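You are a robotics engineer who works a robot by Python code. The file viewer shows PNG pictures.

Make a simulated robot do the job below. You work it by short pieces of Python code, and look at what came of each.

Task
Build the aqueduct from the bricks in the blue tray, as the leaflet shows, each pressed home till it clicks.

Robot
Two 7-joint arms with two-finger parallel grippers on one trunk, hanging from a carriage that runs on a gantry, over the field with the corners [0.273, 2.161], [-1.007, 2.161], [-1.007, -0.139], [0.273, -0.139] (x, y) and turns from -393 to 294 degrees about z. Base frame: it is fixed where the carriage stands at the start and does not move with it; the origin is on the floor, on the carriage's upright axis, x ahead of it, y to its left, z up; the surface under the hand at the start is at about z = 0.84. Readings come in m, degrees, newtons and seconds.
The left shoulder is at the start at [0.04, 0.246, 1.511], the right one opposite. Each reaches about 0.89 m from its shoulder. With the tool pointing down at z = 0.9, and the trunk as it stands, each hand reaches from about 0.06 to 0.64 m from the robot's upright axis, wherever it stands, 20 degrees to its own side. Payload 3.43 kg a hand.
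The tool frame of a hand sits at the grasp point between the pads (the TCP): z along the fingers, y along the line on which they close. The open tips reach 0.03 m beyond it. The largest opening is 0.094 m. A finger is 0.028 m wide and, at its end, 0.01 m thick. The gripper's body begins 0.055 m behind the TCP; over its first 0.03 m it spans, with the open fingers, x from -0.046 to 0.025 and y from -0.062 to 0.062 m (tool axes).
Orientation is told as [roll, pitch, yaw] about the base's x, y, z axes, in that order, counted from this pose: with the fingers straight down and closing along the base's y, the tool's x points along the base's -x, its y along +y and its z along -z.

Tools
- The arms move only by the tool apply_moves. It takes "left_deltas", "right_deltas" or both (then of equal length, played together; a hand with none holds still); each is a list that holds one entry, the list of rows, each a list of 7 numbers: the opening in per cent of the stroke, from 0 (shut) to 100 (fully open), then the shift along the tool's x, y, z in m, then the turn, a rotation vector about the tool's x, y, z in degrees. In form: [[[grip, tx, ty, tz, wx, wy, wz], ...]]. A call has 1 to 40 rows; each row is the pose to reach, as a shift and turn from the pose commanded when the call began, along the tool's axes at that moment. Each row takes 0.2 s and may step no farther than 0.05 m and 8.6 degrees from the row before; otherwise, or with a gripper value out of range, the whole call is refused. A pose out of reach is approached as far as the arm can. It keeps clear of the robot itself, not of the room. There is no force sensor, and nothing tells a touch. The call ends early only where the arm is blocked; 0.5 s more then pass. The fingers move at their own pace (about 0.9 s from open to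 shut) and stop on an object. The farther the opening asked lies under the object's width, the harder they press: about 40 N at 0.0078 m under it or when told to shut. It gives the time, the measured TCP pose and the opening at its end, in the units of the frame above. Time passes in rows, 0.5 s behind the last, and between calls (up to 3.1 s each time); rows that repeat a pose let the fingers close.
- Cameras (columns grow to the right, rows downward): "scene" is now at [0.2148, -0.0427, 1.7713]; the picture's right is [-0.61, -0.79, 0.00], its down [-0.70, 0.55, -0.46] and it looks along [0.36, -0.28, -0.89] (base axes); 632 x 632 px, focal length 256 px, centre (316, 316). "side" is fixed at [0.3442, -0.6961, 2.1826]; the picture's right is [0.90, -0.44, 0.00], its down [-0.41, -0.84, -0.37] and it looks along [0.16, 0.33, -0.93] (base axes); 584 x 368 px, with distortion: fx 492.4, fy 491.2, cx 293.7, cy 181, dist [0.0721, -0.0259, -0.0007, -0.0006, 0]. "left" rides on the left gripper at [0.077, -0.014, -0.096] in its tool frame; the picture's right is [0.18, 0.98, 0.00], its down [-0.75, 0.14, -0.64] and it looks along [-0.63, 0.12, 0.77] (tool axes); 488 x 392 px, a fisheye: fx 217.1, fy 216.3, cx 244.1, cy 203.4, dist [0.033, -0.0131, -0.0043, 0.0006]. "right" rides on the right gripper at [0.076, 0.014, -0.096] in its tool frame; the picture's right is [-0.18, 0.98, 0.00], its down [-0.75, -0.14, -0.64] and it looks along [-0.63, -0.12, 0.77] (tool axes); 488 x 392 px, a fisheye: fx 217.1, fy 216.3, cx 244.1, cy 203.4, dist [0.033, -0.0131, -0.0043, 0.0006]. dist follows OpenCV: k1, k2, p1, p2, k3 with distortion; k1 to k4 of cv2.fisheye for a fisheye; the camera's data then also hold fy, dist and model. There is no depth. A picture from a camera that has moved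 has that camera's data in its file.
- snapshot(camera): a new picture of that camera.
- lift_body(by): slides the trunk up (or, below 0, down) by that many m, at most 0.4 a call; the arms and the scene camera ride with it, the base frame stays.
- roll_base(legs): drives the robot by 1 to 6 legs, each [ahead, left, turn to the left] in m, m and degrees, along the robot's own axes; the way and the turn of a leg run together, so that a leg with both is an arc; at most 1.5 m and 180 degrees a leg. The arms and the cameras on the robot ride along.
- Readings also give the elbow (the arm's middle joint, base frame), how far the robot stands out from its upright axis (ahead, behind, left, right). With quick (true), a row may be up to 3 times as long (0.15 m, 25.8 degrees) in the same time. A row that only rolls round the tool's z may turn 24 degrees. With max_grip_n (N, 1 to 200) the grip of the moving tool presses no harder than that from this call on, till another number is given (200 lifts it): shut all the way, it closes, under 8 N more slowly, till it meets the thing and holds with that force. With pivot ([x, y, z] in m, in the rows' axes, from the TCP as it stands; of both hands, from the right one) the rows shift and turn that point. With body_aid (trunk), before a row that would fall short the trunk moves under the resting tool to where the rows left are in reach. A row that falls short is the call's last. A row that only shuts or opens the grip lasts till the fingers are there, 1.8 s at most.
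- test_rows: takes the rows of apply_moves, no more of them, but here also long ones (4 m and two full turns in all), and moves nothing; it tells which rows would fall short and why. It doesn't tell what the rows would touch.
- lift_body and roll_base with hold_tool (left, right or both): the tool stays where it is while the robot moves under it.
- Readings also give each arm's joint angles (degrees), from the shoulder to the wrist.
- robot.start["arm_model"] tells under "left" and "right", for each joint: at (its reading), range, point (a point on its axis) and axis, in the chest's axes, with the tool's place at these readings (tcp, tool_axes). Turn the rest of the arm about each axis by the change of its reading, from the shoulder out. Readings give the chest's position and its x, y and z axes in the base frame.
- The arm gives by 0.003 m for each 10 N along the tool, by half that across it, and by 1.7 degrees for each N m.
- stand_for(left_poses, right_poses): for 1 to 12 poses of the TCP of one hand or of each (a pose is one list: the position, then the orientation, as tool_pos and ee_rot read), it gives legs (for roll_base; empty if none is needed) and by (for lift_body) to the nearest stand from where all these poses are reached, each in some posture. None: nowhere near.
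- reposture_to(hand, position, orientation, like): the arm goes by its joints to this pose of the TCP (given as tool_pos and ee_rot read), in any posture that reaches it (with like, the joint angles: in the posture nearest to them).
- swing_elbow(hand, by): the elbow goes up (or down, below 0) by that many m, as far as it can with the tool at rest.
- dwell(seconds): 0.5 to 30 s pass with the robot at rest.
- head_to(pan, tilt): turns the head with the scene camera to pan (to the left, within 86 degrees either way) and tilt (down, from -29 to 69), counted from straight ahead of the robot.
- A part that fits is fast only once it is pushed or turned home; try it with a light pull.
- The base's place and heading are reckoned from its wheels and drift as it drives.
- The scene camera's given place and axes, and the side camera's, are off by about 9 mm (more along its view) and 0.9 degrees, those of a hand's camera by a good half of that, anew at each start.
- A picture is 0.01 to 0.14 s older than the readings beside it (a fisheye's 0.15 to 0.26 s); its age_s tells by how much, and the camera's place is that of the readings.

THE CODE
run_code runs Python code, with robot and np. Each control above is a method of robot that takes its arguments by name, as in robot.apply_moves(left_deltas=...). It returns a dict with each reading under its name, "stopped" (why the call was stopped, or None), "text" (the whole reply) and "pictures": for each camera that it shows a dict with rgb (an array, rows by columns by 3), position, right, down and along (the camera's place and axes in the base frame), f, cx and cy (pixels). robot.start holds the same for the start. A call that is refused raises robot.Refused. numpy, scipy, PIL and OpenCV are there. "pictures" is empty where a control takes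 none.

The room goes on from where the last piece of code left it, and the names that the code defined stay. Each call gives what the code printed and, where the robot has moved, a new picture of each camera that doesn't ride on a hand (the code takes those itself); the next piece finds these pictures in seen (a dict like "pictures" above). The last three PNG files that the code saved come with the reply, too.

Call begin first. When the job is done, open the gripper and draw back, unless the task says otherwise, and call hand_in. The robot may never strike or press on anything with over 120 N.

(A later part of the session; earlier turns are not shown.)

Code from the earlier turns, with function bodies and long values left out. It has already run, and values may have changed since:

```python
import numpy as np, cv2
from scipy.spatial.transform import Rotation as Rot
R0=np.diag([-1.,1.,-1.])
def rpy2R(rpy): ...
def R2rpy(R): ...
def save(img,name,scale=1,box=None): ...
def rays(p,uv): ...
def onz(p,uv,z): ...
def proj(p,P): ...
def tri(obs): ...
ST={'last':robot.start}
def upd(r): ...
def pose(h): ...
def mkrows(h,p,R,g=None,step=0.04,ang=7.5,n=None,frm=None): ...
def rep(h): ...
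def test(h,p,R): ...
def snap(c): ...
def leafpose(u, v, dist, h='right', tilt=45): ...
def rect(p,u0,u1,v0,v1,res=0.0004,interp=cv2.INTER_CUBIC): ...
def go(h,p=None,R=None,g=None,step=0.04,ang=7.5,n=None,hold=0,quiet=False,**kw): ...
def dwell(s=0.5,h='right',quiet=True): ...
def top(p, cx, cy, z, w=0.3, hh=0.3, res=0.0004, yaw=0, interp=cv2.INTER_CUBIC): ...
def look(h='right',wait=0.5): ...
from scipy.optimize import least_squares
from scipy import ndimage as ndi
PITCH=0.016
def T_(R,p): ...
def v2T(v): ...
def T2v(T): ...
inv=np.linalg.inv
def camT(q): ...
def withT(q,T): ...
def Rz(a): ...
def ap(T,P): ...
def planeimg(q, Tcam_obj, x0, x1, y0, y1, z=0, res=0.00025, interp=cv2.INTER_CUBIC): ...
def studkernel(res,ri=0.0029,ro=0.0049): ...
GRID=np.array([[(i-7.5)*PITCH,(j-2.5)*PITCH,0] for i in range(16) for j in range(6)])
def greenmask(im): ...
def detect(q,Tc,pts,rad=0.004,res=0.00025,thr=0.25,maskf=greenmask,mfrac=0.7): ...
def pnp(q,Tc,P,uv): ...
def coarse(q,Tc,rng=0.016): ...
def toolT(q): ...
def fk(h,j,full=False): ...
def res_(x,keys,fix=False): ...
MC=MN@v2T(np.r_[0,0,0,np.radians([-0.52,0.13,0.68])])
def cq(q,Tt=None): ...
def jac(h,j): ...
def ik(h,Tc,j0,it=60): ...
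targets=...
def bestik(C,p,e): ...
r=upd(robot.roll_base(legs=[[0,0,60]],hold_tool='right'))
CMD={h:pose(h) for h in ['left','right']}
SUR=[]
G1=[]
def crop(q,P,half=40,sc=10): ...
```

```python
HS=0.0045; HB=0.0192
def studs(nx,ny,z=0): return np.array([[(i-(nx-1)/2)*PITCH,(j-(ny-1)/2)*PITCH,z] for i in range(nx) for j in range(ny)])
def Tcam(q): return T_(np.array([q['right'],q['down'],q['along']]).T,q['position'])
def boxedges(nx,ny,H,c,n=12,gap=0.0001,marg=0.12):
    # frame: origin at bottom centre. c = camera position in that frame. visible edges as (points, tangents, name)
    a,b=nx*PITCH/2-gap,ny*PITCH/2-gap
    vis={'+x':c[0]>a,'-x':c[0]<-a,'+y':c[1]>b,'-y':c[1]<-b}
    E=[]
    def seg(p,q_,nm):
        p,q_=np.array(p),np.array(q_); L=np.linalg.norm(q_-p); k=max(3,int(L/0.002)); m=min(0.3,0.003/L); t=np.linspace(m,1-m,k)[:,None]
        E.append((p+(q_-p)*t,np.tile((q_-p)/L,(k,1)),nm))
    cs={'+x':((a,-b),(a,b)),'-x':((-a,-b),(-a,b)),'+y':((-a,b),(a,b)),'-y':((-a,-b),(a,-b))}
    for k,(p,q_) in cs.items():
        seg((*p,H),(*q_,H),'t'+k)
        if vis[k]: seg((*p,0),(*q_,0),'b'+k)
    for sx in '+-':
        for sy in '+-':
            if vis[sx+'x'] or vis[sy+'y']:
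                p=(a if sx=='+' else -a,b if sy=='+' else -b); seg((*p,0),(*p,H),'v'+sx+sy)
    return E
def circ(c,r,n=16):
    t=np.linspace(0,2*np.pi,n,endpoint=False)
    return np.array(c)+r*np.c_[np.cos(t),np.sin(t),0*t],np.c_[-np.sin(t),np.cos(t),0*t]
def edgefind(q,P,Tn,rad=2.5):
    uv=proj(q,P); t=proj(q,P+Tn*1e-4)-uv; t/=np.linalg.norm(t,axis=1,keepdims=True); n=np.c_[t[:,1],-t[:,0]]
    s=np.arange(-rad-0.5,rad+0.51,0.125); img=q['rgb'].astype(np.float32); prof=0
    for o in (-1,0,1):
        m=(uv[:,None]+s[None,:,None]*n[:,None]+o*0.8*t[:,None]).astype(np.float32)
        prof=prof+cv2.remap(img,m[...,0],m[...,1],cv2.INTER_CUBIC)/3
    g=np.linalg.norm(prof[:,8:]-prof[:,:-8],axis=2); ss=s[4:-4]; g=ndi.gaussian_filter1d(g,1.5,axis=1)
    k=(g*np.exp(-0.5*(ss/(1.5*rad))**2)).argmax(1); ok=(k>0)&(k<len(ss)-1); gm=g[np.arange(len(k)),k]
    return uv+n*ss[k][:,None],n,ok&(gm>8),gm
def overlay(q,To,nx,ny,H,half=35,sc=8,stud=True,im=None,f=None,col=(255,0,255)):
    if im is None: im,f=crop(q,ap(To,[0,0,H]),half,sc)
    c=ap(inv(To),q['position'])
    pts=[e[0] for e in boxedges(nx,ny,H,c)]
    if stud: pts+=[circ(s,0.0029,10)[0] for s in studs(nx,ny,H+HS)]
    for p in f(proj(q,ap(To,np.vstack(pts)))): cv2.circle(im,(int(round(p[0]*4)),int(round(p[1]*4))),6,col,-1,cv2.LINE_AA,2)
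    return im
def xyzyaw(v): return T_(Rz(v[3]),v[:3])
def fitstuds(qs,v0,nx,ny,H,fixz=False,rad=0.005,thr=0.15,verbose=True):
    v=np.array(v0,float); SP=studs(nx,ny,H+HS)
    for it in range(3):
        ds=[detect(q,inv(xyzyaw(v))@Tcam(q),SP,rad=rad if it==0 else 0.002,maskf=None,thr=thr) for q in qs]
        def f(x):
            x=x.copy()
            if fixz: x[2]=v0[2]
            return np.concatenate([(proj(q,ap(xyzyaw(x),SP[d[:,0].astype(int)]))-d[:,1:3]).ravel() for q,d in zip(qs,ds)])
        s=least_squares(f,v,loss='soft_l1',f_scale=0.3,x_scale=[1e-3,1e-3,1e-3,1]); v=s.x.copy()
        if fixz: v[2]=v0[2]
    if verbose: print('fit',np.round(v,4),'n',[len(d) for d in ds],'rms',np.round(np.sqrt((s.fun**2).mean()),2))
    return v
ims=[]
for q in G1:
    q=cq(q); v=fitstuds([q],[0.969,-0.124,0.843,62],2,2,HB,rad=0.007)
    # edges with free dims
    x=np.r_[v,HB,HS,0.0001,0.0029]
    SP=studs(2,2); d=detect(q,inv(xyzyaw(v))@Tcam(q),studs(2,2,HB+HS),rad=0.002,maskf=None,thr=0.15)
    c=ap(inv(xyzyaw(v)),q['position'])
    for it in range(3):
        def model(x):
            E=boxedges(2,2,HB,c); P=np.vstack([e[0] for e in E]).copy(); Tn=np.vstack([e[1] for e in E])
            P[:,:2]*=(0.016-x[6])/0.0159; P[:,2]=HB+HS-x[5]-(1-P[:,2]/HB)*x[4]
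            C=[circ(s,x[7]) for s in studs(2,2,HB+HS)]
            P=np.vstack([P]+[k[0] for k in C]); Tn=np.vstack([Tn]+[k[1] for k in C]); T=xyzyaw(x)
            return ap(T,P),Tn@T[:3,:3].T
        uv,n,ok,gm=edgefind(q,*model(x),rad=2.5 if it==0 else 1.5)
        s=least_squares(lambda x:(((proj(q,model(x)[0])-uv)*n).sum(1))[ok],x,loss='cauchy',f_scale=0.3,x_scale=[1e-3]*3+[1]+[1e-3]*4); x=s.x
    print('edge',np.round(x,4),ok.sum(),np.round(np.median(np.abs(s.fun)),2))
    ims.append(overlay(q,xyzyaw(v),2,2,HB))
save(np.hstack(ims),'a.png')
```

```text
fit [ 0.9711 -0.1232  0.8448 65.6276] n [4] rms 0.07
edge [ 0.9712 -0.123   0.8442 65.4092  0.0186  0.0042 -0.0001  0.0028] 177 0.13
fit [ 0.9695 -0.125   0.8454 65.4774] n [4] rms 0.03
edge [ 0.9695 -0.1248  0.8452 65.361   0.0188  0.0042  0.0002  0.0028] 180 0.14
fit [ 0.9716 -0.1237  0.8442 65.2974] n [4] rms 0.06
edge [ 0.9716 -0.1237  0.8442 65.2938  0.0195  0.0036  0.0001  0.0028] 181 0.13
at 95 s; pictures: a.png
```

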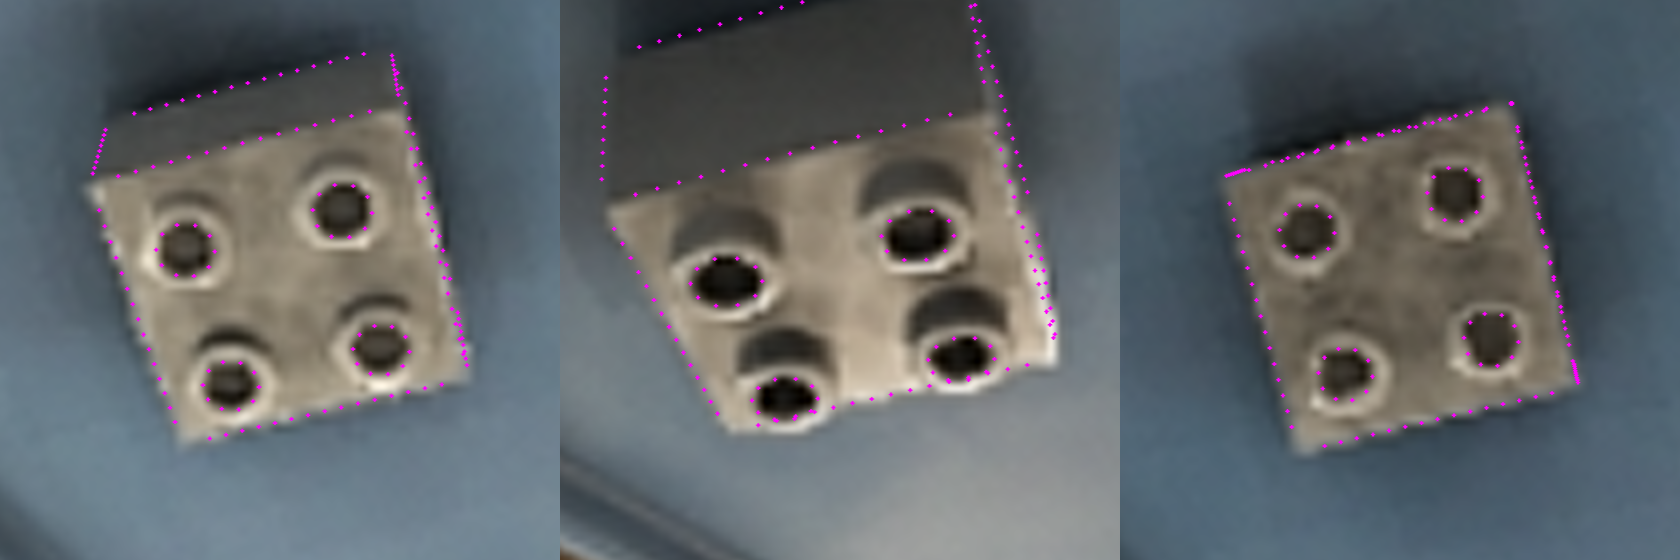

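```python
go('right',[0.96,-0.135,0.94],[0,0,65.4])
ims=[];FING=[]
for g in [100,55,34,0]:
    go('right',g=g,hold=4); q=look(); FING.append(q); w=q['w']
    qt=withT(q,MC); im,f=crop(qt,[0,0,0.02],100,3)
    for s in (-1,1):
        P=np.array([[x,s*w/2,z] for x,z in [(0.014,-0.02),(0.014,0),(0.014,0.03),(-0.014,0.03),(-0.014,0),(-0.014,-0.02)]])
        cv2.polylines(im,[np.round(f(proj(qt,P))).astype(np.int32)],False,(255,255,0),1,cv2.LINE_AA)
    ims.append(im)
save(np.vstack([np.hstack(ims[:2]),np.hstack(ims[2:])]),'a.png')
go('right',g=65,hold=4)
```

```text
right t=95.8 pos=[0.9604, -0.134, 0.941] rot=[0.1, -0.1, 65.3] w=0.0944 err_mm=[0.4 1.  1. ] j=[48.8, 61.6, -102.7, 55.1, -37.8, 9.4, 84.7]
right t=96.9 pos=[0.9604, -0.1344, 0.9407] rot=[0.1, -0.1, 65.3] w=0.0944 err_mm=[0.4 0.6 0.7] j=[48.8, 61.6, -102.7, 55.0, -37.8, 9.5, 84.8]
right t=99.2 pos=[0.9604, -0.1343, 0.9407] rot=[0.1, -0.1, 65.3] w=0.0513 err_mm=[0.4 0.7 0.7] j=[48.8, 61.6, -102.7, 55.0, -37.8, 9.5, 84.8]
right t=101.3 pos=[0.9604, -0.1343, 0.9407] rot=[0.1, -0.1, 65.3] w=0.0314 err_mm=[0.4 0.7 0.7] j=[48.8, 61.6, -102.7, 55.0, -37.8, 9.5, 84.8]
right t=103.6 pos=[0.9604, -0.1343, 0.9407] rot=[0.1, -0.1, 65.3] w=0.0001 err_mm=[0.4 0.7 0.7] j=[48.8, 61.6, -102.7, 55.0, -37.8, 9.5, 84.8]
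right t=106.2 pos=[0.9604, -0.1343, 0.9407] rot=[0.1, -0.1, 65.3] w=0.0607 err_mm=[0.4 0.7 0.7] j=[48.8, 61.6, -102.7, 55.0, -37.8, 9.5, 84.8]
at 106 s; pictures: scene, side, a.png
```

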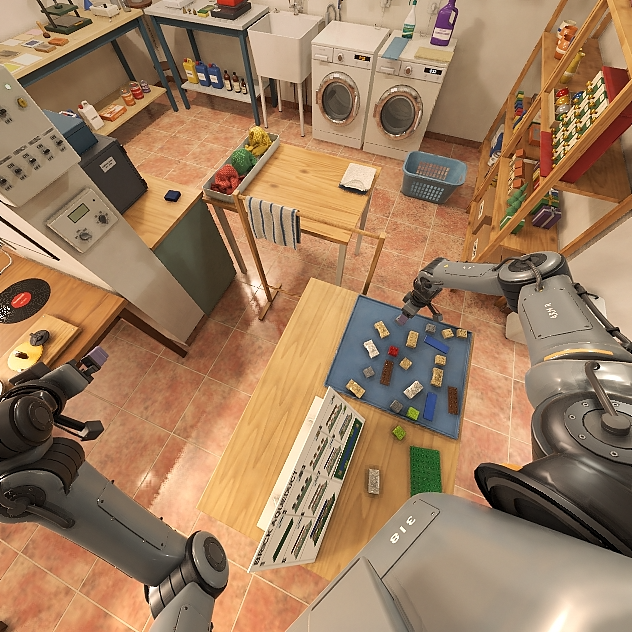

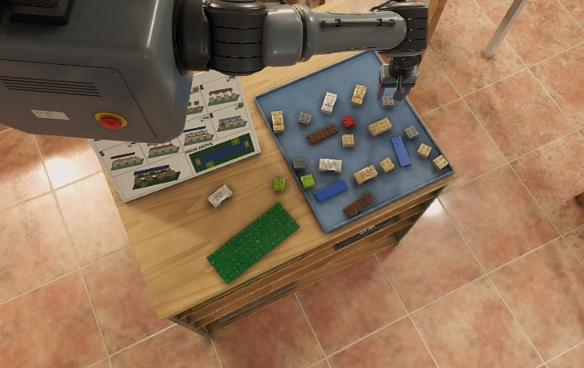

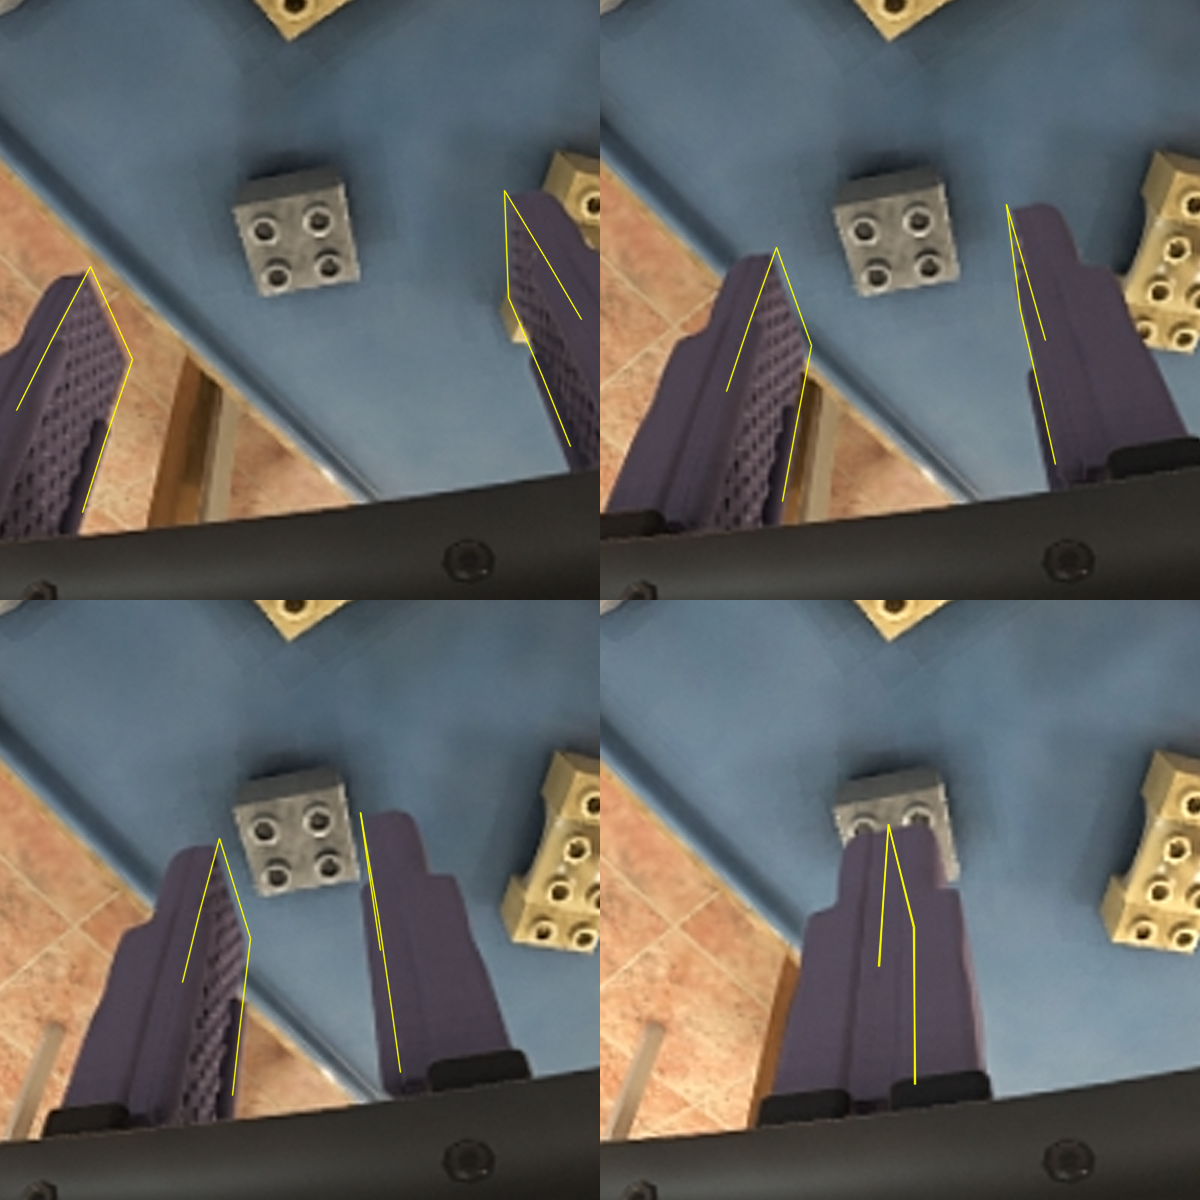

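```python
def wrap(a,m=360): return (a+m/2)%m-m/2
def Ttool(qc): return Tcam(qc)@inv(MC)
def servo_to(qc,Tt,**kw):
    # move so that the tool (as estimated in picture qc) comes to Tt; relative to the command at that picture
    Te=Ttool(qc); p0,Rc=qc['cmd']
    return go('right',p0+Tt[:3,3]-Te[:3,3],Tt[:3,:3]@Te[:3,:3].T@Rc,**kw)
def grasp_T(v,tipz,dx=0,dy=0,up=0):
    T=xyzyaw(v); return T_(T[:3,:3]@R0,ap(T,[dx,dy,tipz+0.03+up]))
def rel(qc,v):
    Tb=inv(xyzyaw(v))@Ttool(qc); return np.round(Tb[:3,3]*1000,1),np.round(R2rpy(Tb[:3,:3]),2)
q=cq(look()); v=fitstuds([q],[0.971,-0.1235,0.8445,65.4],2,2,HB); print(rel(q,v))
go('right',g=55,hold=2,quiet=True)
servo_to(q,grasp_T(v,0.007,up=0.022))
q=cq(look()); v=fitstuds([q],v,2,2,HB); print(rel(q,v)); a=overlay(q,xyzyaw(v),2,2,HB,60,5)
servo_to(q,grasp_T(v,0.007),step=0.008)
q=cq(look()); v=fitstuds([q],v,2,2,HB); print(rel(q,v)); b=overlay(q,xyzyaw(v),2,2,HB,60,5)
save(np.hstack([a,b]),'a.png')
```

```text
fit [ 0.9703 -0.1244  0.8466 65.3555] n [4] rms 0.03
(array([-13.7,   4.6,  94.3]), array([ 0.1 , -0.03, -0.11]))
right t=108.4 pos=[0.9687, -0.1254, 0.9039] rot=[0.0, -0.1, 65.7] w=0.0519 err_mm=[-1.2 -0.9 -0.8] j=[45.4, 51.7, -103.6, 38.9, -35.7, 15.9, 82.9]
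fit [ 0.9704 -0.1241  0.8441 65.5836] n [4] rms 0.02
(array([-1.4,  1.1, 59.9]), array([ 0.04, -0.06,  0.1 ]))
right t=110.1 pos=[0.9712, -0.1221, 0.8806] rot=[0.0, 0.0, 65.7] w=0.0519 err_mm=[-0.3  1.5 -1.2] j=[42.3, 43.5, -105.7, 24.6, -33.5, 22.8, 82.7]
fit [ 0.9707 -0.1232  0.8445 65.5419] n [4] rms 0.06
(array([ 0.3, -0.3, 37.2]), array([ 0.04, -0.16,  0.16]))
at 111 s; pictures: scene, side, a.png
```

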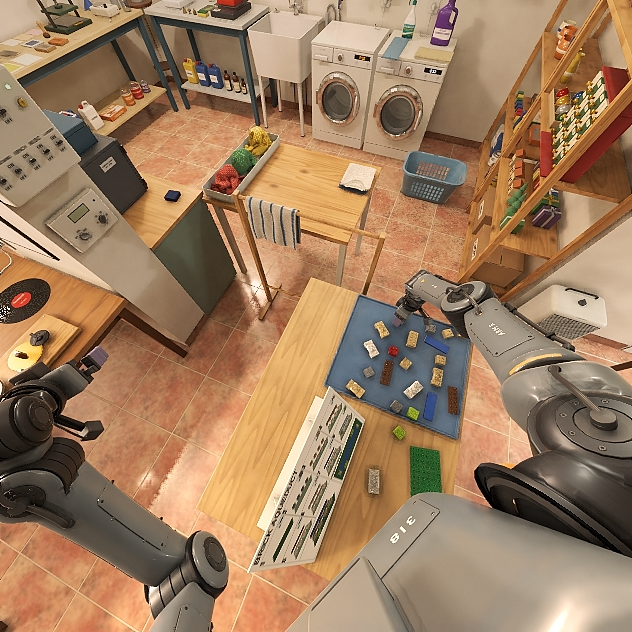

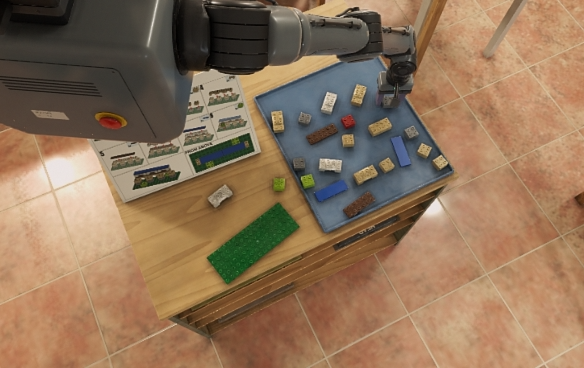

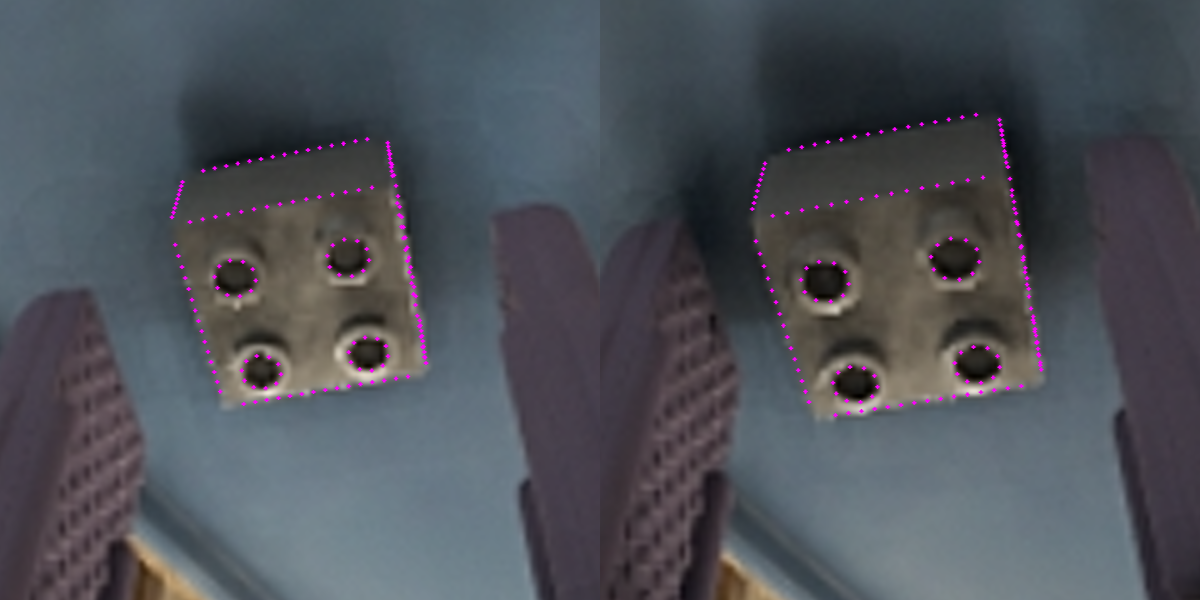

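```python
FL=T_(R0,[0,0,0])
def hq(q): return withT(q,FL@MC)   # picture in the upright hand frame
def inhand(q,nx,ny,H,v0=(0,0,-0.037,0),**kw): return fitstuds([hq(q)],v0,nx,ny,H,**kw)
go('right',g=0,hold=3)
q=look(); vh=inhand(q,2,2,HB)
go('right',CMD['right'][0]+[0,0,0.07],step=0.02)
q=look(); vh=inhand(q,2,2,HB); save(overlay(hq(q),xyzyaw(vh),2,2,HB,60,6),'a.png')
go('right',[0.75,-0.25,0.96],[0,0,40])
go('right',[0.505,-0.324,0.93],[0,0,13.4])
q=look(); vh=inhand(q,2,2,HB); save(q['rgb'],'b.png',2)
```

```text
right t=112.1 pos=[0.9715, -0.122, 0.8808] rot=[0.0, -0.1, 65.7] w=0.0303 err_mm=[ 0.   1.6 -1. ] j=[42.3, 43.5, -105.7, 24.7, -33.6, 22.8, 82.7]
fit [ 0.0001 -0.0002 -0.0376 -0.0336] n [4] rms 0.13
right t=113.9 pos=[0.9703, -0.1224, 0.9529] rot=[0.0, -0.1, 65.7] w=0.0303 err_mm=[-1.2  1.2  1.1] j=[49.3, 61.3, -99.3, 53.6, -41.6, 9.0, 81.9]
fit [ 0.0001 -0.0002 -0.0378 -0.0201] n [4] rms 0.16
right t=116.3 pos=[0.7504, -0.2492, 0.9616] rot=[0.1, -0.1, 40.0] w=0.0303 err_mm=[0.4 0.8 1.6] j=[28.9, 83.5, -101.5, 104.0, -18.4, -19.0, 117.2]
right t=118.1 pos=[0.5048, -0.3251, 0.9297] rot=[0.1, 0.0, 13.6] w=0.0303 err_mm=[-0.2 -1.1 -0.3] j=[8.3, 64.1, -117.6, 111.2, 24.0, -45.3, 130.6]
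fit [ 0.0004 -0.0003 -0.0384 -0.1657] n [4] rms 0.13
at 119 s; pictures: scene, side, a.png, b.png
```

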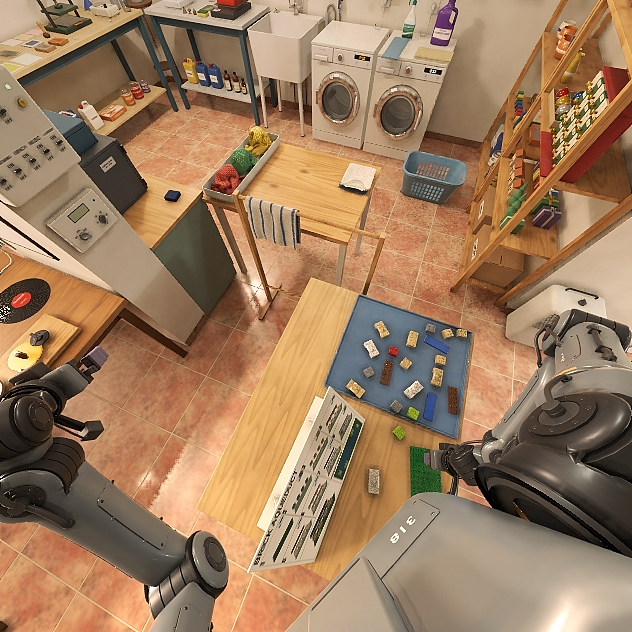

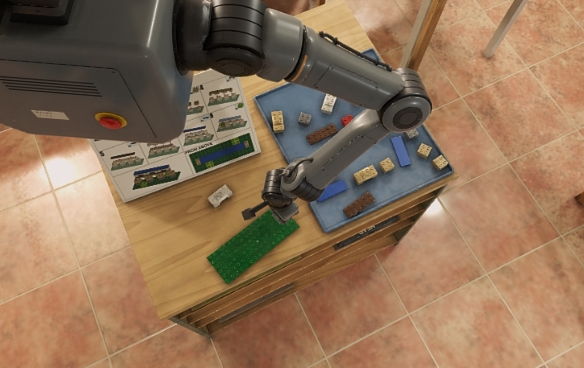

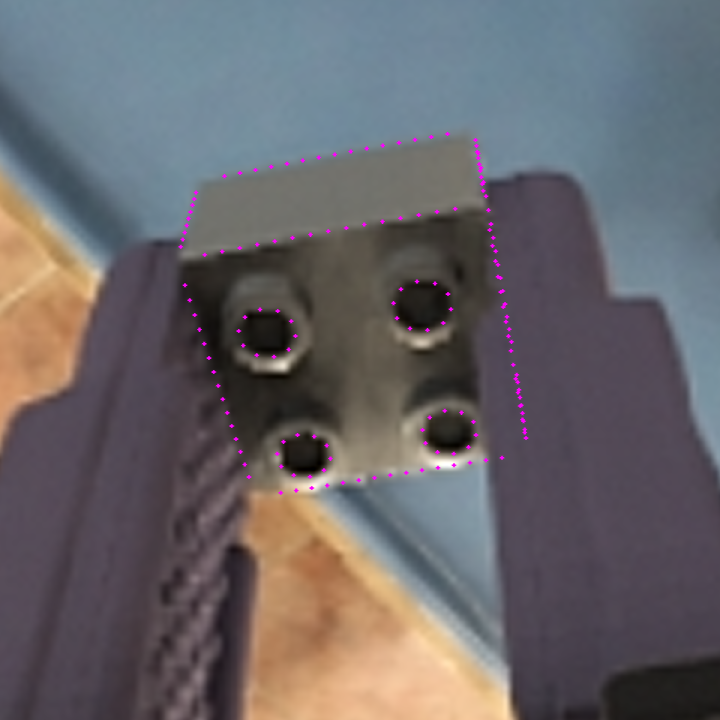

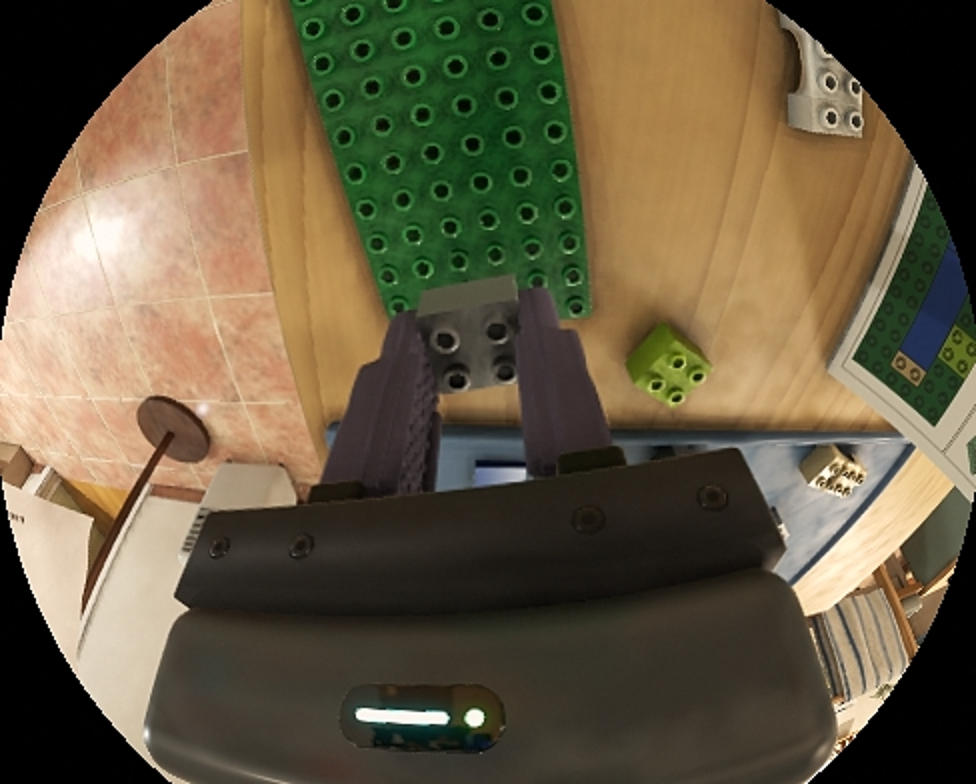

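```python
TPW=T_(Rz(13.41),[0.4112,-0.3456,0.8514])
def platefit(qc,first=False,verbose=False):
    global TPW
    Tc=inv(TPW)@Tcam(qc)
    if first: Tc,b=coarse(qc,Tc); print('coarse',b)
    for it in range(3):
        d=detect(qc,Tc,GRID,rad=0.005 if it==0 else 0.002)
        Tc,e=pnp(qc,Tc,GRID[d[:,0].astype(int)],d[:,1:3])
    good=np.linalg.norm(e,axis=1)<0.5; d=d[good]
    Tc,e=pnp(qc,Tc,GRID[d[:,0].astype(int)],d[:,1:3])
    Tw=Tcam(qc)@inv(Tc)
    if verbose: print('plate n',len(d),'rej',(~good).sum(),'rms',np.round(np.sqrt((e**2).mean()),2),np.round(Tw[:3,3],4),np.round(Rot.from_matrix(Tw[:3,:3]).as_euler('xyz',degrees=True),2))
    qc['det']=d
    return Tc,Tw
def slot(col,row,z,flip=False):
    # centre given in stud units (col 0..15,row 0..5), z = height of the part's bottom over the plate's top face
    return T_(Rz(180 if flip else 0),[(col-7.5)*PITCH,(row-2.5)*PITCH,z-HS])
def perr(Tc,Thb,Ts):
    # pose of the held part in its slot's frame
    return inv(Ts)@Tc@inv(FL@MC)@Thb
def fmt(E): return f"xyz_mm={np.round(E[:3,3]*1000,2)} rpy={np.round(Rot.from_matrix(E[:3,:3]).as_euler('xyz',degrees=True),2)}"
def servo_place(qc,Tc,Tw,Thb,Ts,up,gain=1.0,**kw):
    Tt=Tw@Ts@T_(np.eye(3),[0,0,up])@inv(Thb)@FL
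    return servo_to(qc,Tt,**kw)
qc=cq(q); Tc,Tw=platefit(qc,True,True); TPW=T_(Rz(Rot.from_matrix(Tw[:3,:3]).as_euler('xyz',degrees=True)[2]),Tw[:3,3])
Ts=slot(13.5,2.5,0); Thb=xyzyaw([0.0002,-0.0002,-0.0378,0]); print(fmt(perr(Tc,Thb,Ts)))
for up in [0.015,0.008,0.008,0.008]:
    servo_place(qc,Tc,Tw,Thb,Ts,up,step=0.015)
    q=look(); qc=cq(q); Tc,Tw=platefit(qc,False,True); vh=inhand(q,2,2,HB); print(fmt(perr(Tc,Thb,Ts)))
im=overlay(hq(q),Thb,2,2,HB,70,7); _,f=crop(hq(q),ap(Thb,[0,0,HB]),70,7)
for p in f(proj(withT(q,Tc),GRID)): cv2.circle(im,(int(p[0]),int(p[1])),2,(255,255,0),-1)
save(im,'a.png')
```

```text
coarse (np.float64(65.55830574035645), np.float64(1.3877787807814457e-17), np.float64(-0.000999999999999987))
plate n 48 rej 0 rms 0.09 [ 0.4111 -0.3464  0.851 ] [-0.13 -0.08 13.45]
xyz_mm=[ 0.61 -1.29 45.02] rpy=[0.25 0.12 0.23]
right t=119.7 pos=[0.5049, -0.3232, 0.8996] rot=[-0.3, -0.1, 13.3] w=0.0303 err_mm=[ 0.9 -0.4 -0.4] j=[7.4, 60.4, -115.3, 105.1, 20.2, -44.0, 134.7]
plate n 39 rej 0 rms 0.09 [ 0.4108 -0.3467  0.851 ] [-0.22 -0.03 13.42]
fit [ 0.0005 -0.0003 -0.0385 -0.3251] n [4] rms 0.17
xyz_mm=[ 0.71 -0.15 15.02] rpy=[-0.09 -0.03 -0.11]
right t=120.8 pos=[0.5036, -0.3236, 0.8934] rot=[-0.4, 0.0, 13.3] w=0.0303 err_mm=[ 0.2 -0.7  0.4] j=[7.0, 59.5, -115.0, 103.5, 19.7, -43.4, 135.3]
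plate n 38 rej 0 rms 0.1 [ 0.4112 -0.3456  0.8516] [-0.19 -0.04 13.35]
fit [ 0.0005 -0.0003 -0.0385 -0.3042] n [4] rms 0.16
xyz_mm=[ 0.03 -0.75  7.85] rpy=[-0.12 -0.02 -0.1 ]
right t=121.9 pos=[0.5038, -0.3225, 0.8923] rot=[0.1, 0.0, 13.3] w=0.0303 err_mm=[ 0.6 -0.2 -0.8] j=[7.0, 59.5, -115.1, 103.5, 20.4, -42.9, 135.0]
plate n 38 rej 0 rms 0.12 [ 0.4108 -0.3466  0.8515] [-0.36 -0.04 13.42]
fit [ 0.0005 -0.0003 -0.0386 -0.3627] n [4] rms 0.18
xyz_mm=[0.08 0.52 7.92] rpy=[ 0.5  -0.01 -0.11]
right t=122.8 pos=[0.5038, -0.323, 0.8923] rot=[-0.4, -0.1, 13.3] w=0.0303 err_mm=[ 0.6 -0.5 -0.9] j=[7.0, 59.4, -114.9, 103.6, 19.6, -43.6, 135.3]
plate n 38 rej 0 rms 0.1 [ 0.4106 -0.3465  0.8519] [-0.11  0.   13.42]
fit [ 0.0005 -0.0003 -0.0384 -0.2552] n [4] rms 0.14
xyz_mm=[0.06 0.34 7.94] rpy=[-0.18 -0.11 -0.09]
at 123 s; pictures: scene, side, a.png
```

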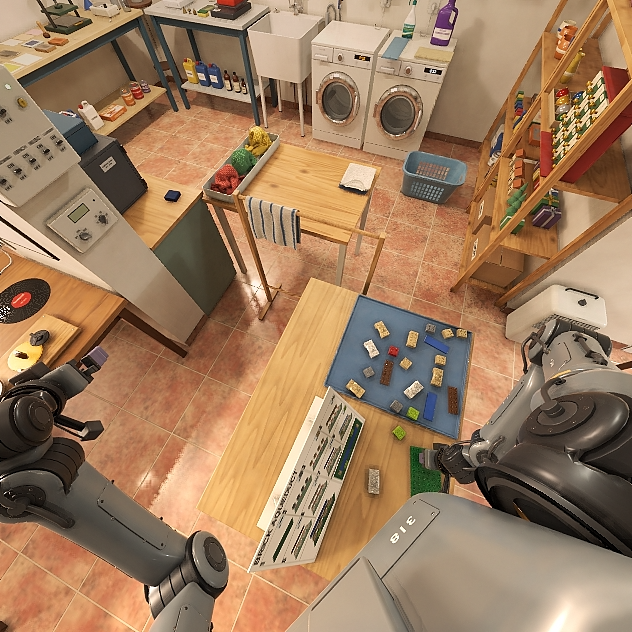

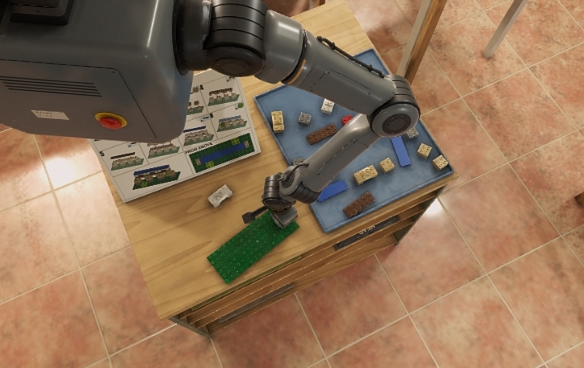

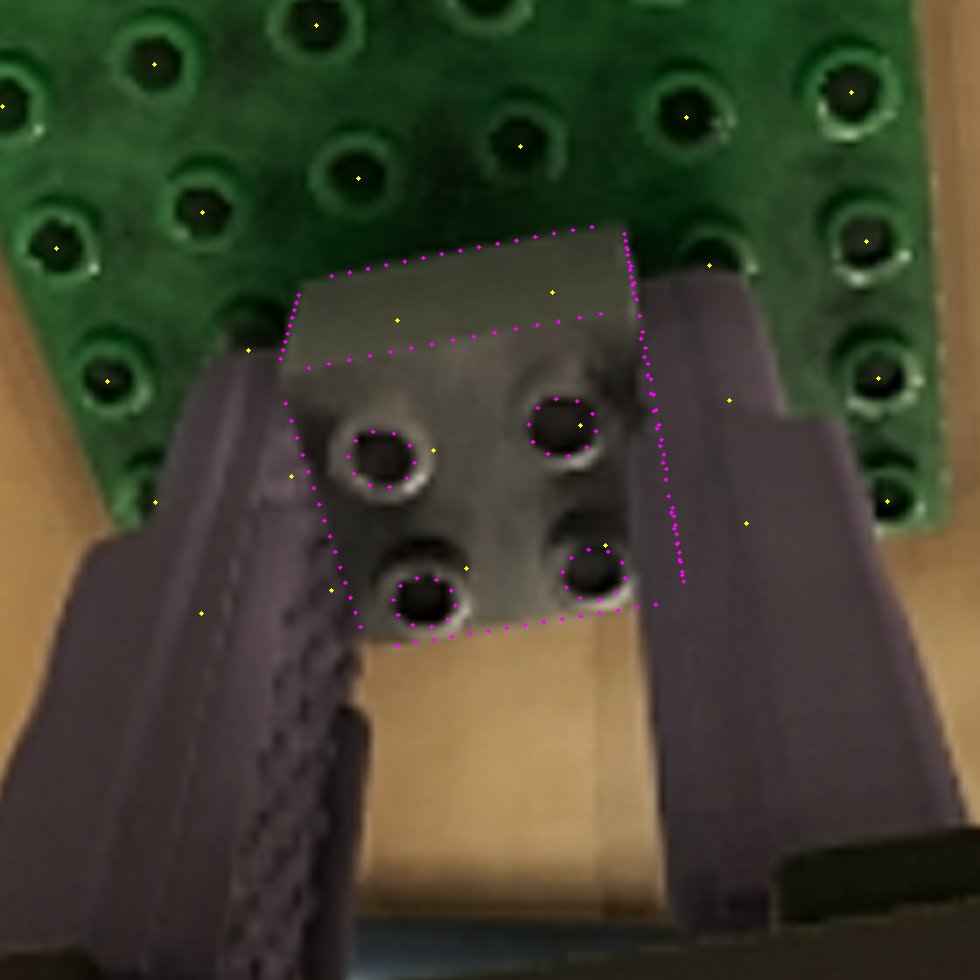

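```python
Thb=xyzyaw([0.0001,-0.0002,-0.0376,0])
p0=CMD['right'][0].copy(); z0=perr(Tc,Thb,Ts)[2,3]
LOG=[]
for up in [0.005,0.003,0.001,-0.001,-0.003,-0.006]:
    go('right',p0+[0,0,up-z0],step=0.002,quiet=True)
    q=look(); qc=cq(q); Tc,Tw=platefit(qc); vh=inhand(q,2,2,HB,verbose=False)
    print(up,fmt(perr(Tc,Thb,Ts)),'hand',np.round(vh*[1000,1000,1000,1],2),'read',q['tp'],np.round(Tw[:3,3],4)); LOG.append(q)
save(np.hstack([crop(hq(q),[0,0,-0.02],60,5)[0] for q in (LOG[0],LOG[-1])]),'a.png')
```

```text
0.005 xyz_mm=[0.09 0.31 5.34] rpy=[-0.17 -0.1  -0.1 ] hand [  0.49  -0.28 -38.52  -0.3 ] read [ 0.5041 -0.3229  0.8899] [ 0.4108 -0.3464  0.8515]
0.003 xyz_mm=[ 0.31 -0.12  3.46] rpy=[-0.11 -0.06 -0.08] hand [  0.5   -0.29 -38.53  -0.31] read [ 0.5046 -0.3231  0.8871] [ 0.4103 -0.3465  0.8512]
0.001 xyz_mm=[ 0.33 -0.13  2.98] rpy=[-0.12 -0.05 -0.1 ] hand [  0.47  -0.28 -38.47  -0.33] read [ 0.5046 -0.3232  0.8866] [ 0.4103 -0.3466  0.8512]
-0.001 xyz_mm=[ 0.33 -0.14  2.24] rpy=[-0.2  -0.   -0.09] hand [  0.5   -0.29 -38.52  -0.34] read [ 0.5038 -0.3235  0.8867] [ 0.41   -0.347   0.8518]
-0.003 xyz_mm=[ 0.33 -0.1   1.2 ] rpy=[-0.2   0.09 -0.07] hand [  0.5   -0.29 -38.53  -0.31] read [ 0.504  -0.323   0.8859] [ 0.4103 -0.3473  0.8518]
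-0.006 xyz_mm=[ 0.34 -0.15 -0.14] rpy=[-0.04 -0.04 -0.11] hand [  0.45  -0.28 -38.38  -0.29] read [ 0.5043 -0.3224  0.8843] [ 0.4105 -0.3464  0.852 ]
at 130 s; pictures: scene, side, a.png
```

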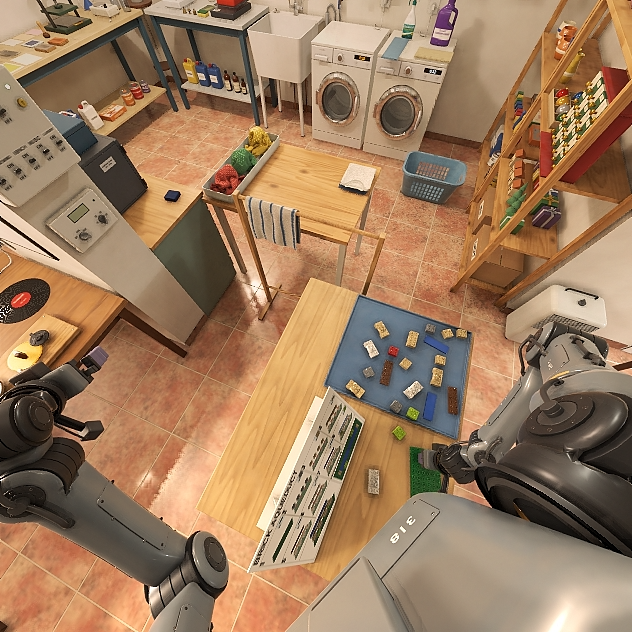

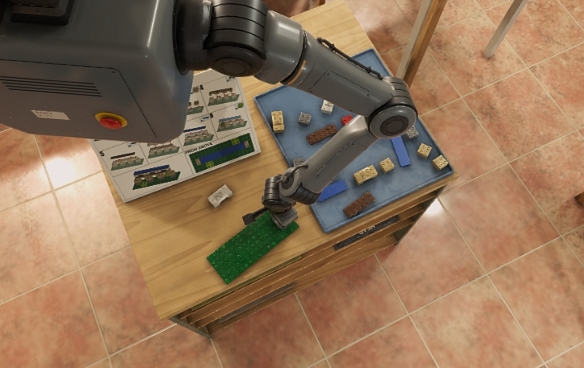

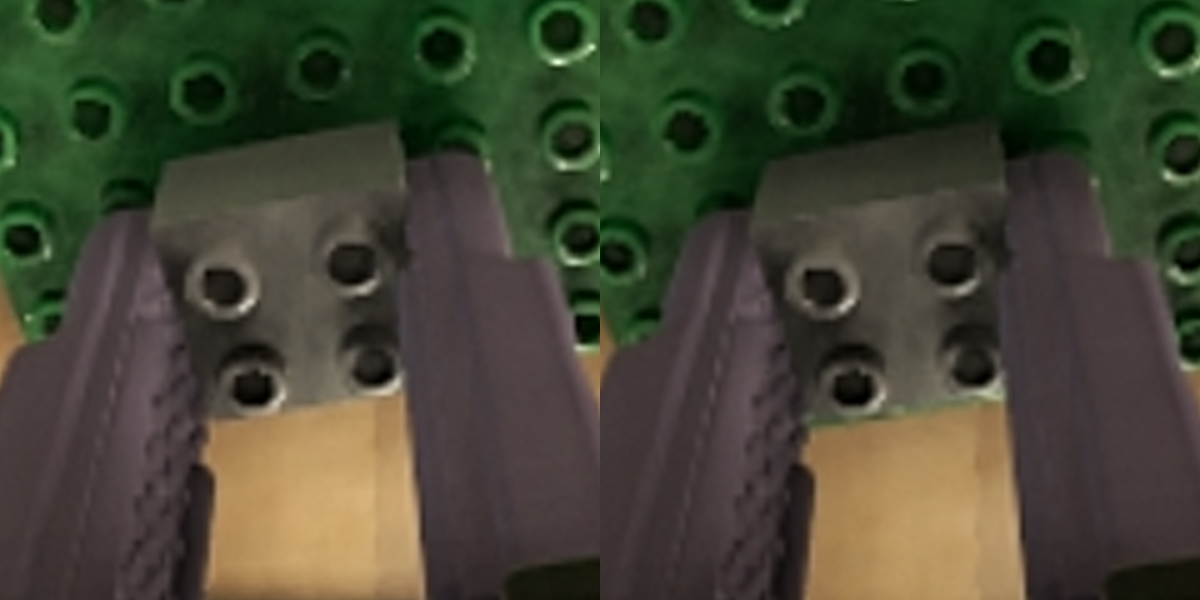

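```python
for up in [-0.008,-0.010,-0.012,-0.004,0.0]:
    go('right',p0+[0,0,up-z0],step=0.002,quiet=True)
    q=look(); qc=cq(q); Tc,Tw=platefit(qc); vh=inhand(q,2,2,HB,verbose=False)
    print(up,fmt(perr(Tc,Thb,Ts)),'hand',np.round(vh*[1000,1000,1000,1],2),'read',q['tp'],np.round(Tw[:3,3],4)); LOG.append(q)
go('right',g=55,hold=3)
q=look(); qc=cq(q); Tc,Tw=platefit(qc,verbose=True)
v=fitstuds([withT(q,inv(Ts)@Tc)],[0,0,0,0],2,2,HB); a=overlay(withT(q,inv(Ts)@Tc),np.eye(4),2,2,HB,60,5)
go('right',CMD['right'][0]+[0,0,0.03],step=0.015)
q=look(); qc=cq(q); Tc,Tw=platefit(qc,verbose=True)
v=fitstuds([withT(q,inv(Ts)@Tc)],[0,0,0,0],2,2,HB); b=overlay(withT(q,inv(Ts)@Tc),np.eye(4),2,2,HB,60,5)
save(np.hstack([a,b]),'a.png')
```

```text
-0.008 xyz_mm=[ 0.34 -0.15 -0.16] rpy=[-0.01 -0.02 -0.11] hand [  0.42  -0.28 -38.32  -0.2 ] read [ 0.5043 -0.3224  0.8843] [ 0.4105 -0.3464  0.8519]
-0.01 xyz_mm=[ 0.33 -0.15 -0.17] rpy=[-0.01 -0.02 -0.11] hand [  0.44  -0.28 -38.36  -0.29] read [ 0.5043 -0.3224  0.8843] [ 0.4105 -0.3463  0.8519]
-0.012 xyz_mm=[ 0.33 -0.16 -0.17] rpy=[-0.02 -0.02 -0.12] hand [  0.43  -0.28 -38.34  -0.23] read [ 0.5043 -0.3224  0.8842] [ 0.4105 -0.3463  0.8519]
-0.004 xyz_mm=[ 0.33 -0.15 -0.16] rpy=[-0.03 -0.02 -0.12] hand [  0.39  -0.27 -38.29  -0.26] read [ 0.5043 -0.3224  0.8843] [ 0.4105 -0.3463  0.8519]
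0.0 xyz_mm=[ 0.33 -0.16 -0.15] rpy=[-0.03 -0.04 -0.12] hand [  0.42  -0.28 -38.32  -0.25] read [ 0.5043 -0.3221  0.8844] [ 0.4103 -0.3451  0.8517]
right t=137.9 pos=[0.5044, -0.3221, 0.8845] rot=[-0.2, 0.0, 13.8] w=0.0514 err_mm=[ 1.2  0.4 -0.5] j=[6.3, 58.5, -113.9, 101.8, 19.0, -42.8, 135.3]
plate n 34 rej 0 rms 0.12 [ 0.4103 -0.3466  0.8517] [-0.15  0.18 13.84]
fit [-0.0002 -0.      0.0005 -0.5509] n [4] rms 0.06
right t=139.4 pos=[0.5042, -0.322, 0.9142] rot=[-0.2, 0.0, 13.8] w=0.0514 err_mm=[ 1.   0.5 -0.8] j=[7.6, 62.2, -116.1, 108.4, 21.7, -45.1, 132.3]
plate n 43 rej 0 rms 0.1 [ 0.4104 -0.3455  0.8513] [-0.18  0.09 13.84]
fit [-0.0005  0.      0.0011 -0.5491] n [4] rms 0.03
at 140 s; pictures: scene, side, a.png
```

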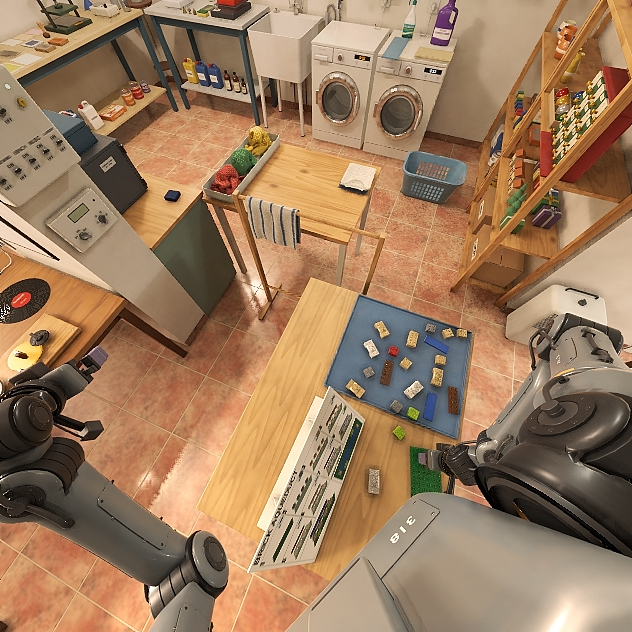

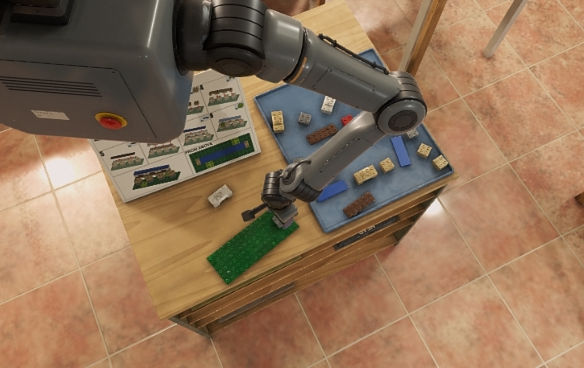

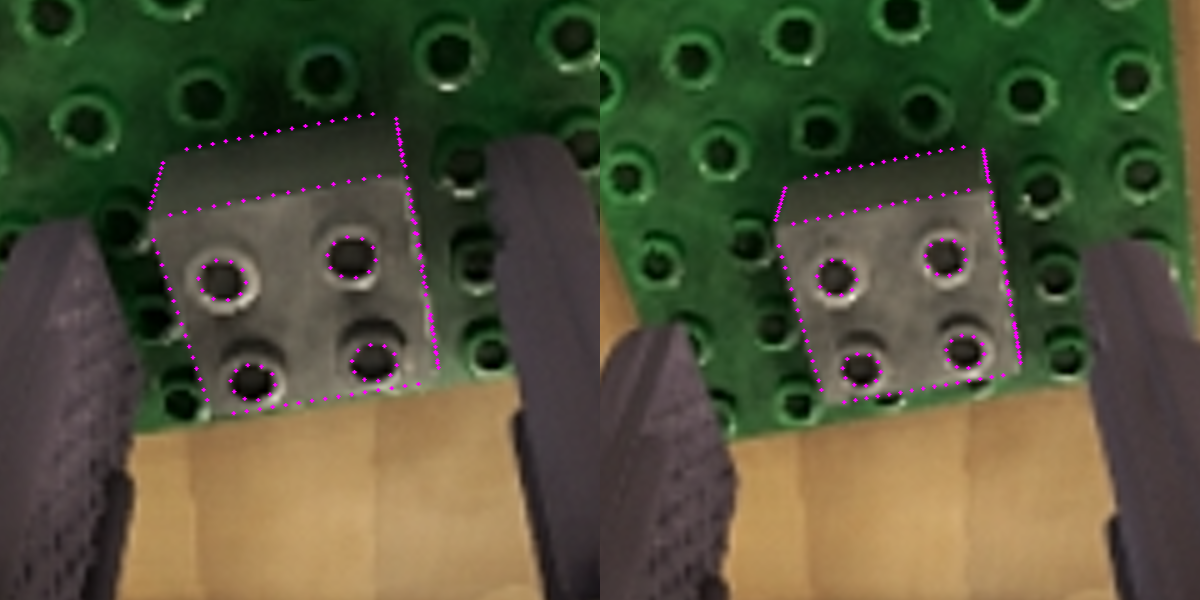

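```python
print(fmt(perr(Tc,Thb,Ts)))
ZT=0.8445
BUILT=[(2,2,HB,slot(13.5,2.5,0))]
def travel(p,e,zc=None,g=None):
    # rise, cross, sink; yaw goes the way the wrist allows (unwrapped yaw kept in ST)
    p=np.array(p,float); c=CMD['right'][0]; zc=max(zc or 0.96,p[2])
    if c[2]<zc-0.002: go('right',[c[0],c[1],zc],step=0.03,quiet=True); assert not ST['bad']
    e0=R2rpy(CMD['right'][1]); y0=(e0[2]+60)%360-60; y1=e[2]; c=CMD['right'][0].copy()
    n=int(max(1,np.ceil(abs(y1-y0)/100)))
    for i in range(1,n+1):
        t=i/n; pi=c+(np.array([p[0],p[1],zc])-c)*t; ei=[e0[0]+(e[0]-e0[0])*t,e0[1]+(e[1]-e0[1])*t,y0+(y1-y0)*t]
        tt=test('right',pi,ei); assert 'every' in tt,tt
        go('right',pi,ei,g=g,quiet=True); assert not ST['bad']
    if p[2]<zc-0.001:
        tt=test('right',p,e); assert 'every' in tt,tt
        go('right',p,e,step=0.03,quiet=True); assert not ST['bad']
    print(rep('right'))
PK={}
def aim(v0,nx,ny,H,g=52,zc=None,fit=None,hz=0.09):
    fit=fit or fitstuds
    travel([v0[0],v0[1],v0[2]+hz],[0,0,v0[3]],zc,g=g)
    q=cq(look()); v=fit([q],v0,nx,ny,H,rad=0.007,fixz=True); v2=fit([q],v,nx,ny,H)
    PK.update(q=q,v=v,nx=nx,ny=ny,H=H,fit=fit)
    a=overlay(q,xyzyaw(v),nx,ny,H,60,5,stud=fit is fitstuds)
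    # plan view with the fingers' footprints
    b=top(q,v[0],v[1],v[2]+0.012,0.18,0.18,0.0003,yaw=v[3]); w=g/100*0.0944
    for s in(-1,1): cv2.rectangle(b,(int(300-0.014/0.0003),int(300+s*w/2/0.0003)),(int(300+0.014/0.0003),int(300+s*(w/2+0.01)/0.0003)),(255,255,0),1)
    save(np.hstack([a,b[:600,:600]]),'a.png')
def grab(tipz=0.007,dx=0,dy=0,close=True,up=None):
    q,v,nx,ny,H,fit=[PK[k] for k in('q','v','nx','ny','H','fit')]
    up=up or H+HS-tipz+0.005
    servo_to(q,grasp_T(v,tipz,dx,dy,up=up),quiet=True); assert not ST['bad']
    q=cq(look()); va=fit([q],v,nx,ny,H); vb=fit([q],np.r_[va[:2],v[2],va[3]],nx,ny,H,fixz=True,verbose=False); v=(va+vb)/2; print('hover',rel(q,v))
    servo_to(q,grasp_T(v,tipz,dx,dy),step=0.008,quiet=True); assert not ST['bad']
    q=cq(look()); va=fit([q],v,nx,ny,H); vb=fit([q],np.r_[va[:2],v[2],va[3]],nx,ny,H,fixz=True,verbose=False); v=0.65*va+0.35*vb; r=rel(q,v); print('down',r)
    if abs(r[0][1]-dy*1000)>0.9 or abs(r[1][2])>1 or abs(r[0][2]-30-tipz*1000)>1.2:
        Te=Ttool(q); Tt=grasp_T(v,tipz,dx,dy); Tt[:3,3]=Te[:3,3]+0.7*(Tt[:3,3]-Te[:3,3])
        servo_to(q,Tt,quiet=True); q=cq(look()); v=fit([q],v,nx,ny,H); r=rel(q,v); print('down2',r)
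    Th=FL@inv(Ttool(q))@xyzyaw(v); PK['pre']=Th; PK['q']=q; PK['v']=v
    a=overlay(q,xyzyaw(v),nx,ny,H,60,5,stud=fit is fitstuds); PK['im']=a
    if not close: save(a,'b.png'); return
    shut()
def shut(lift=0.05):
    nx,ny,H,fit,Th=[PK[k] for k in('nx','ny','H','fit','pre')]
    go('right',g=0,hold=3,quiet=True); w=ST['last']['right_width']; print('width',w); assert 0.028<w<0.033
    go('right',CMD['right'][0]+[0,0,lift],step=0.015,quiet=True)
    q=look(); v0=[Th[0,3],-0.0002,Th[2,3],0]
    va=fit([hq(q)],v0,nx,ny,H); vb=fit([hq(q)],v0,nx,ny,H,fixz=True)
    print('pre',fmt(Th),'w',q['w'])
    PK['Thb']=xyzyaw([(v0[0]+vb[0])/2,(v0[1]+vb[1])/2,v0[2],0 if nx==2 else vb[3]/2]); PK['hq']=q
    save(np.hstack([PK['im'],overlay(hq(q),PK['Thb'],nx,ny,H,60,5,stud=fit is fitstuds)]),'b.png')
aim([0.976,-0.249,ZT,0],2,2,HB,g=48)
```

```text
xyz_mm=[ 0.17 -0.62 30.29] rpy=[-0.04 -0.1  -0.05]
right t=144.3 pos=[0.9762, -0.2486, 0.9346] rot=[0.0, 0.1, 0.3] w=0.0453 err_mm=[0.2 0.4 0.1] j=[36.3, 68.8, -96.4, 52.8, -31.6, 15.2, 142.9]
fit [ 0.9788 -0.2491  0.8445 -0.3558] n [4] rms 0.03
fit [ 0.9789 -0.2491  0.8442 -0.3522] n [4] rms 0.03
at 145 s; pictures: scene, side, a.png
```

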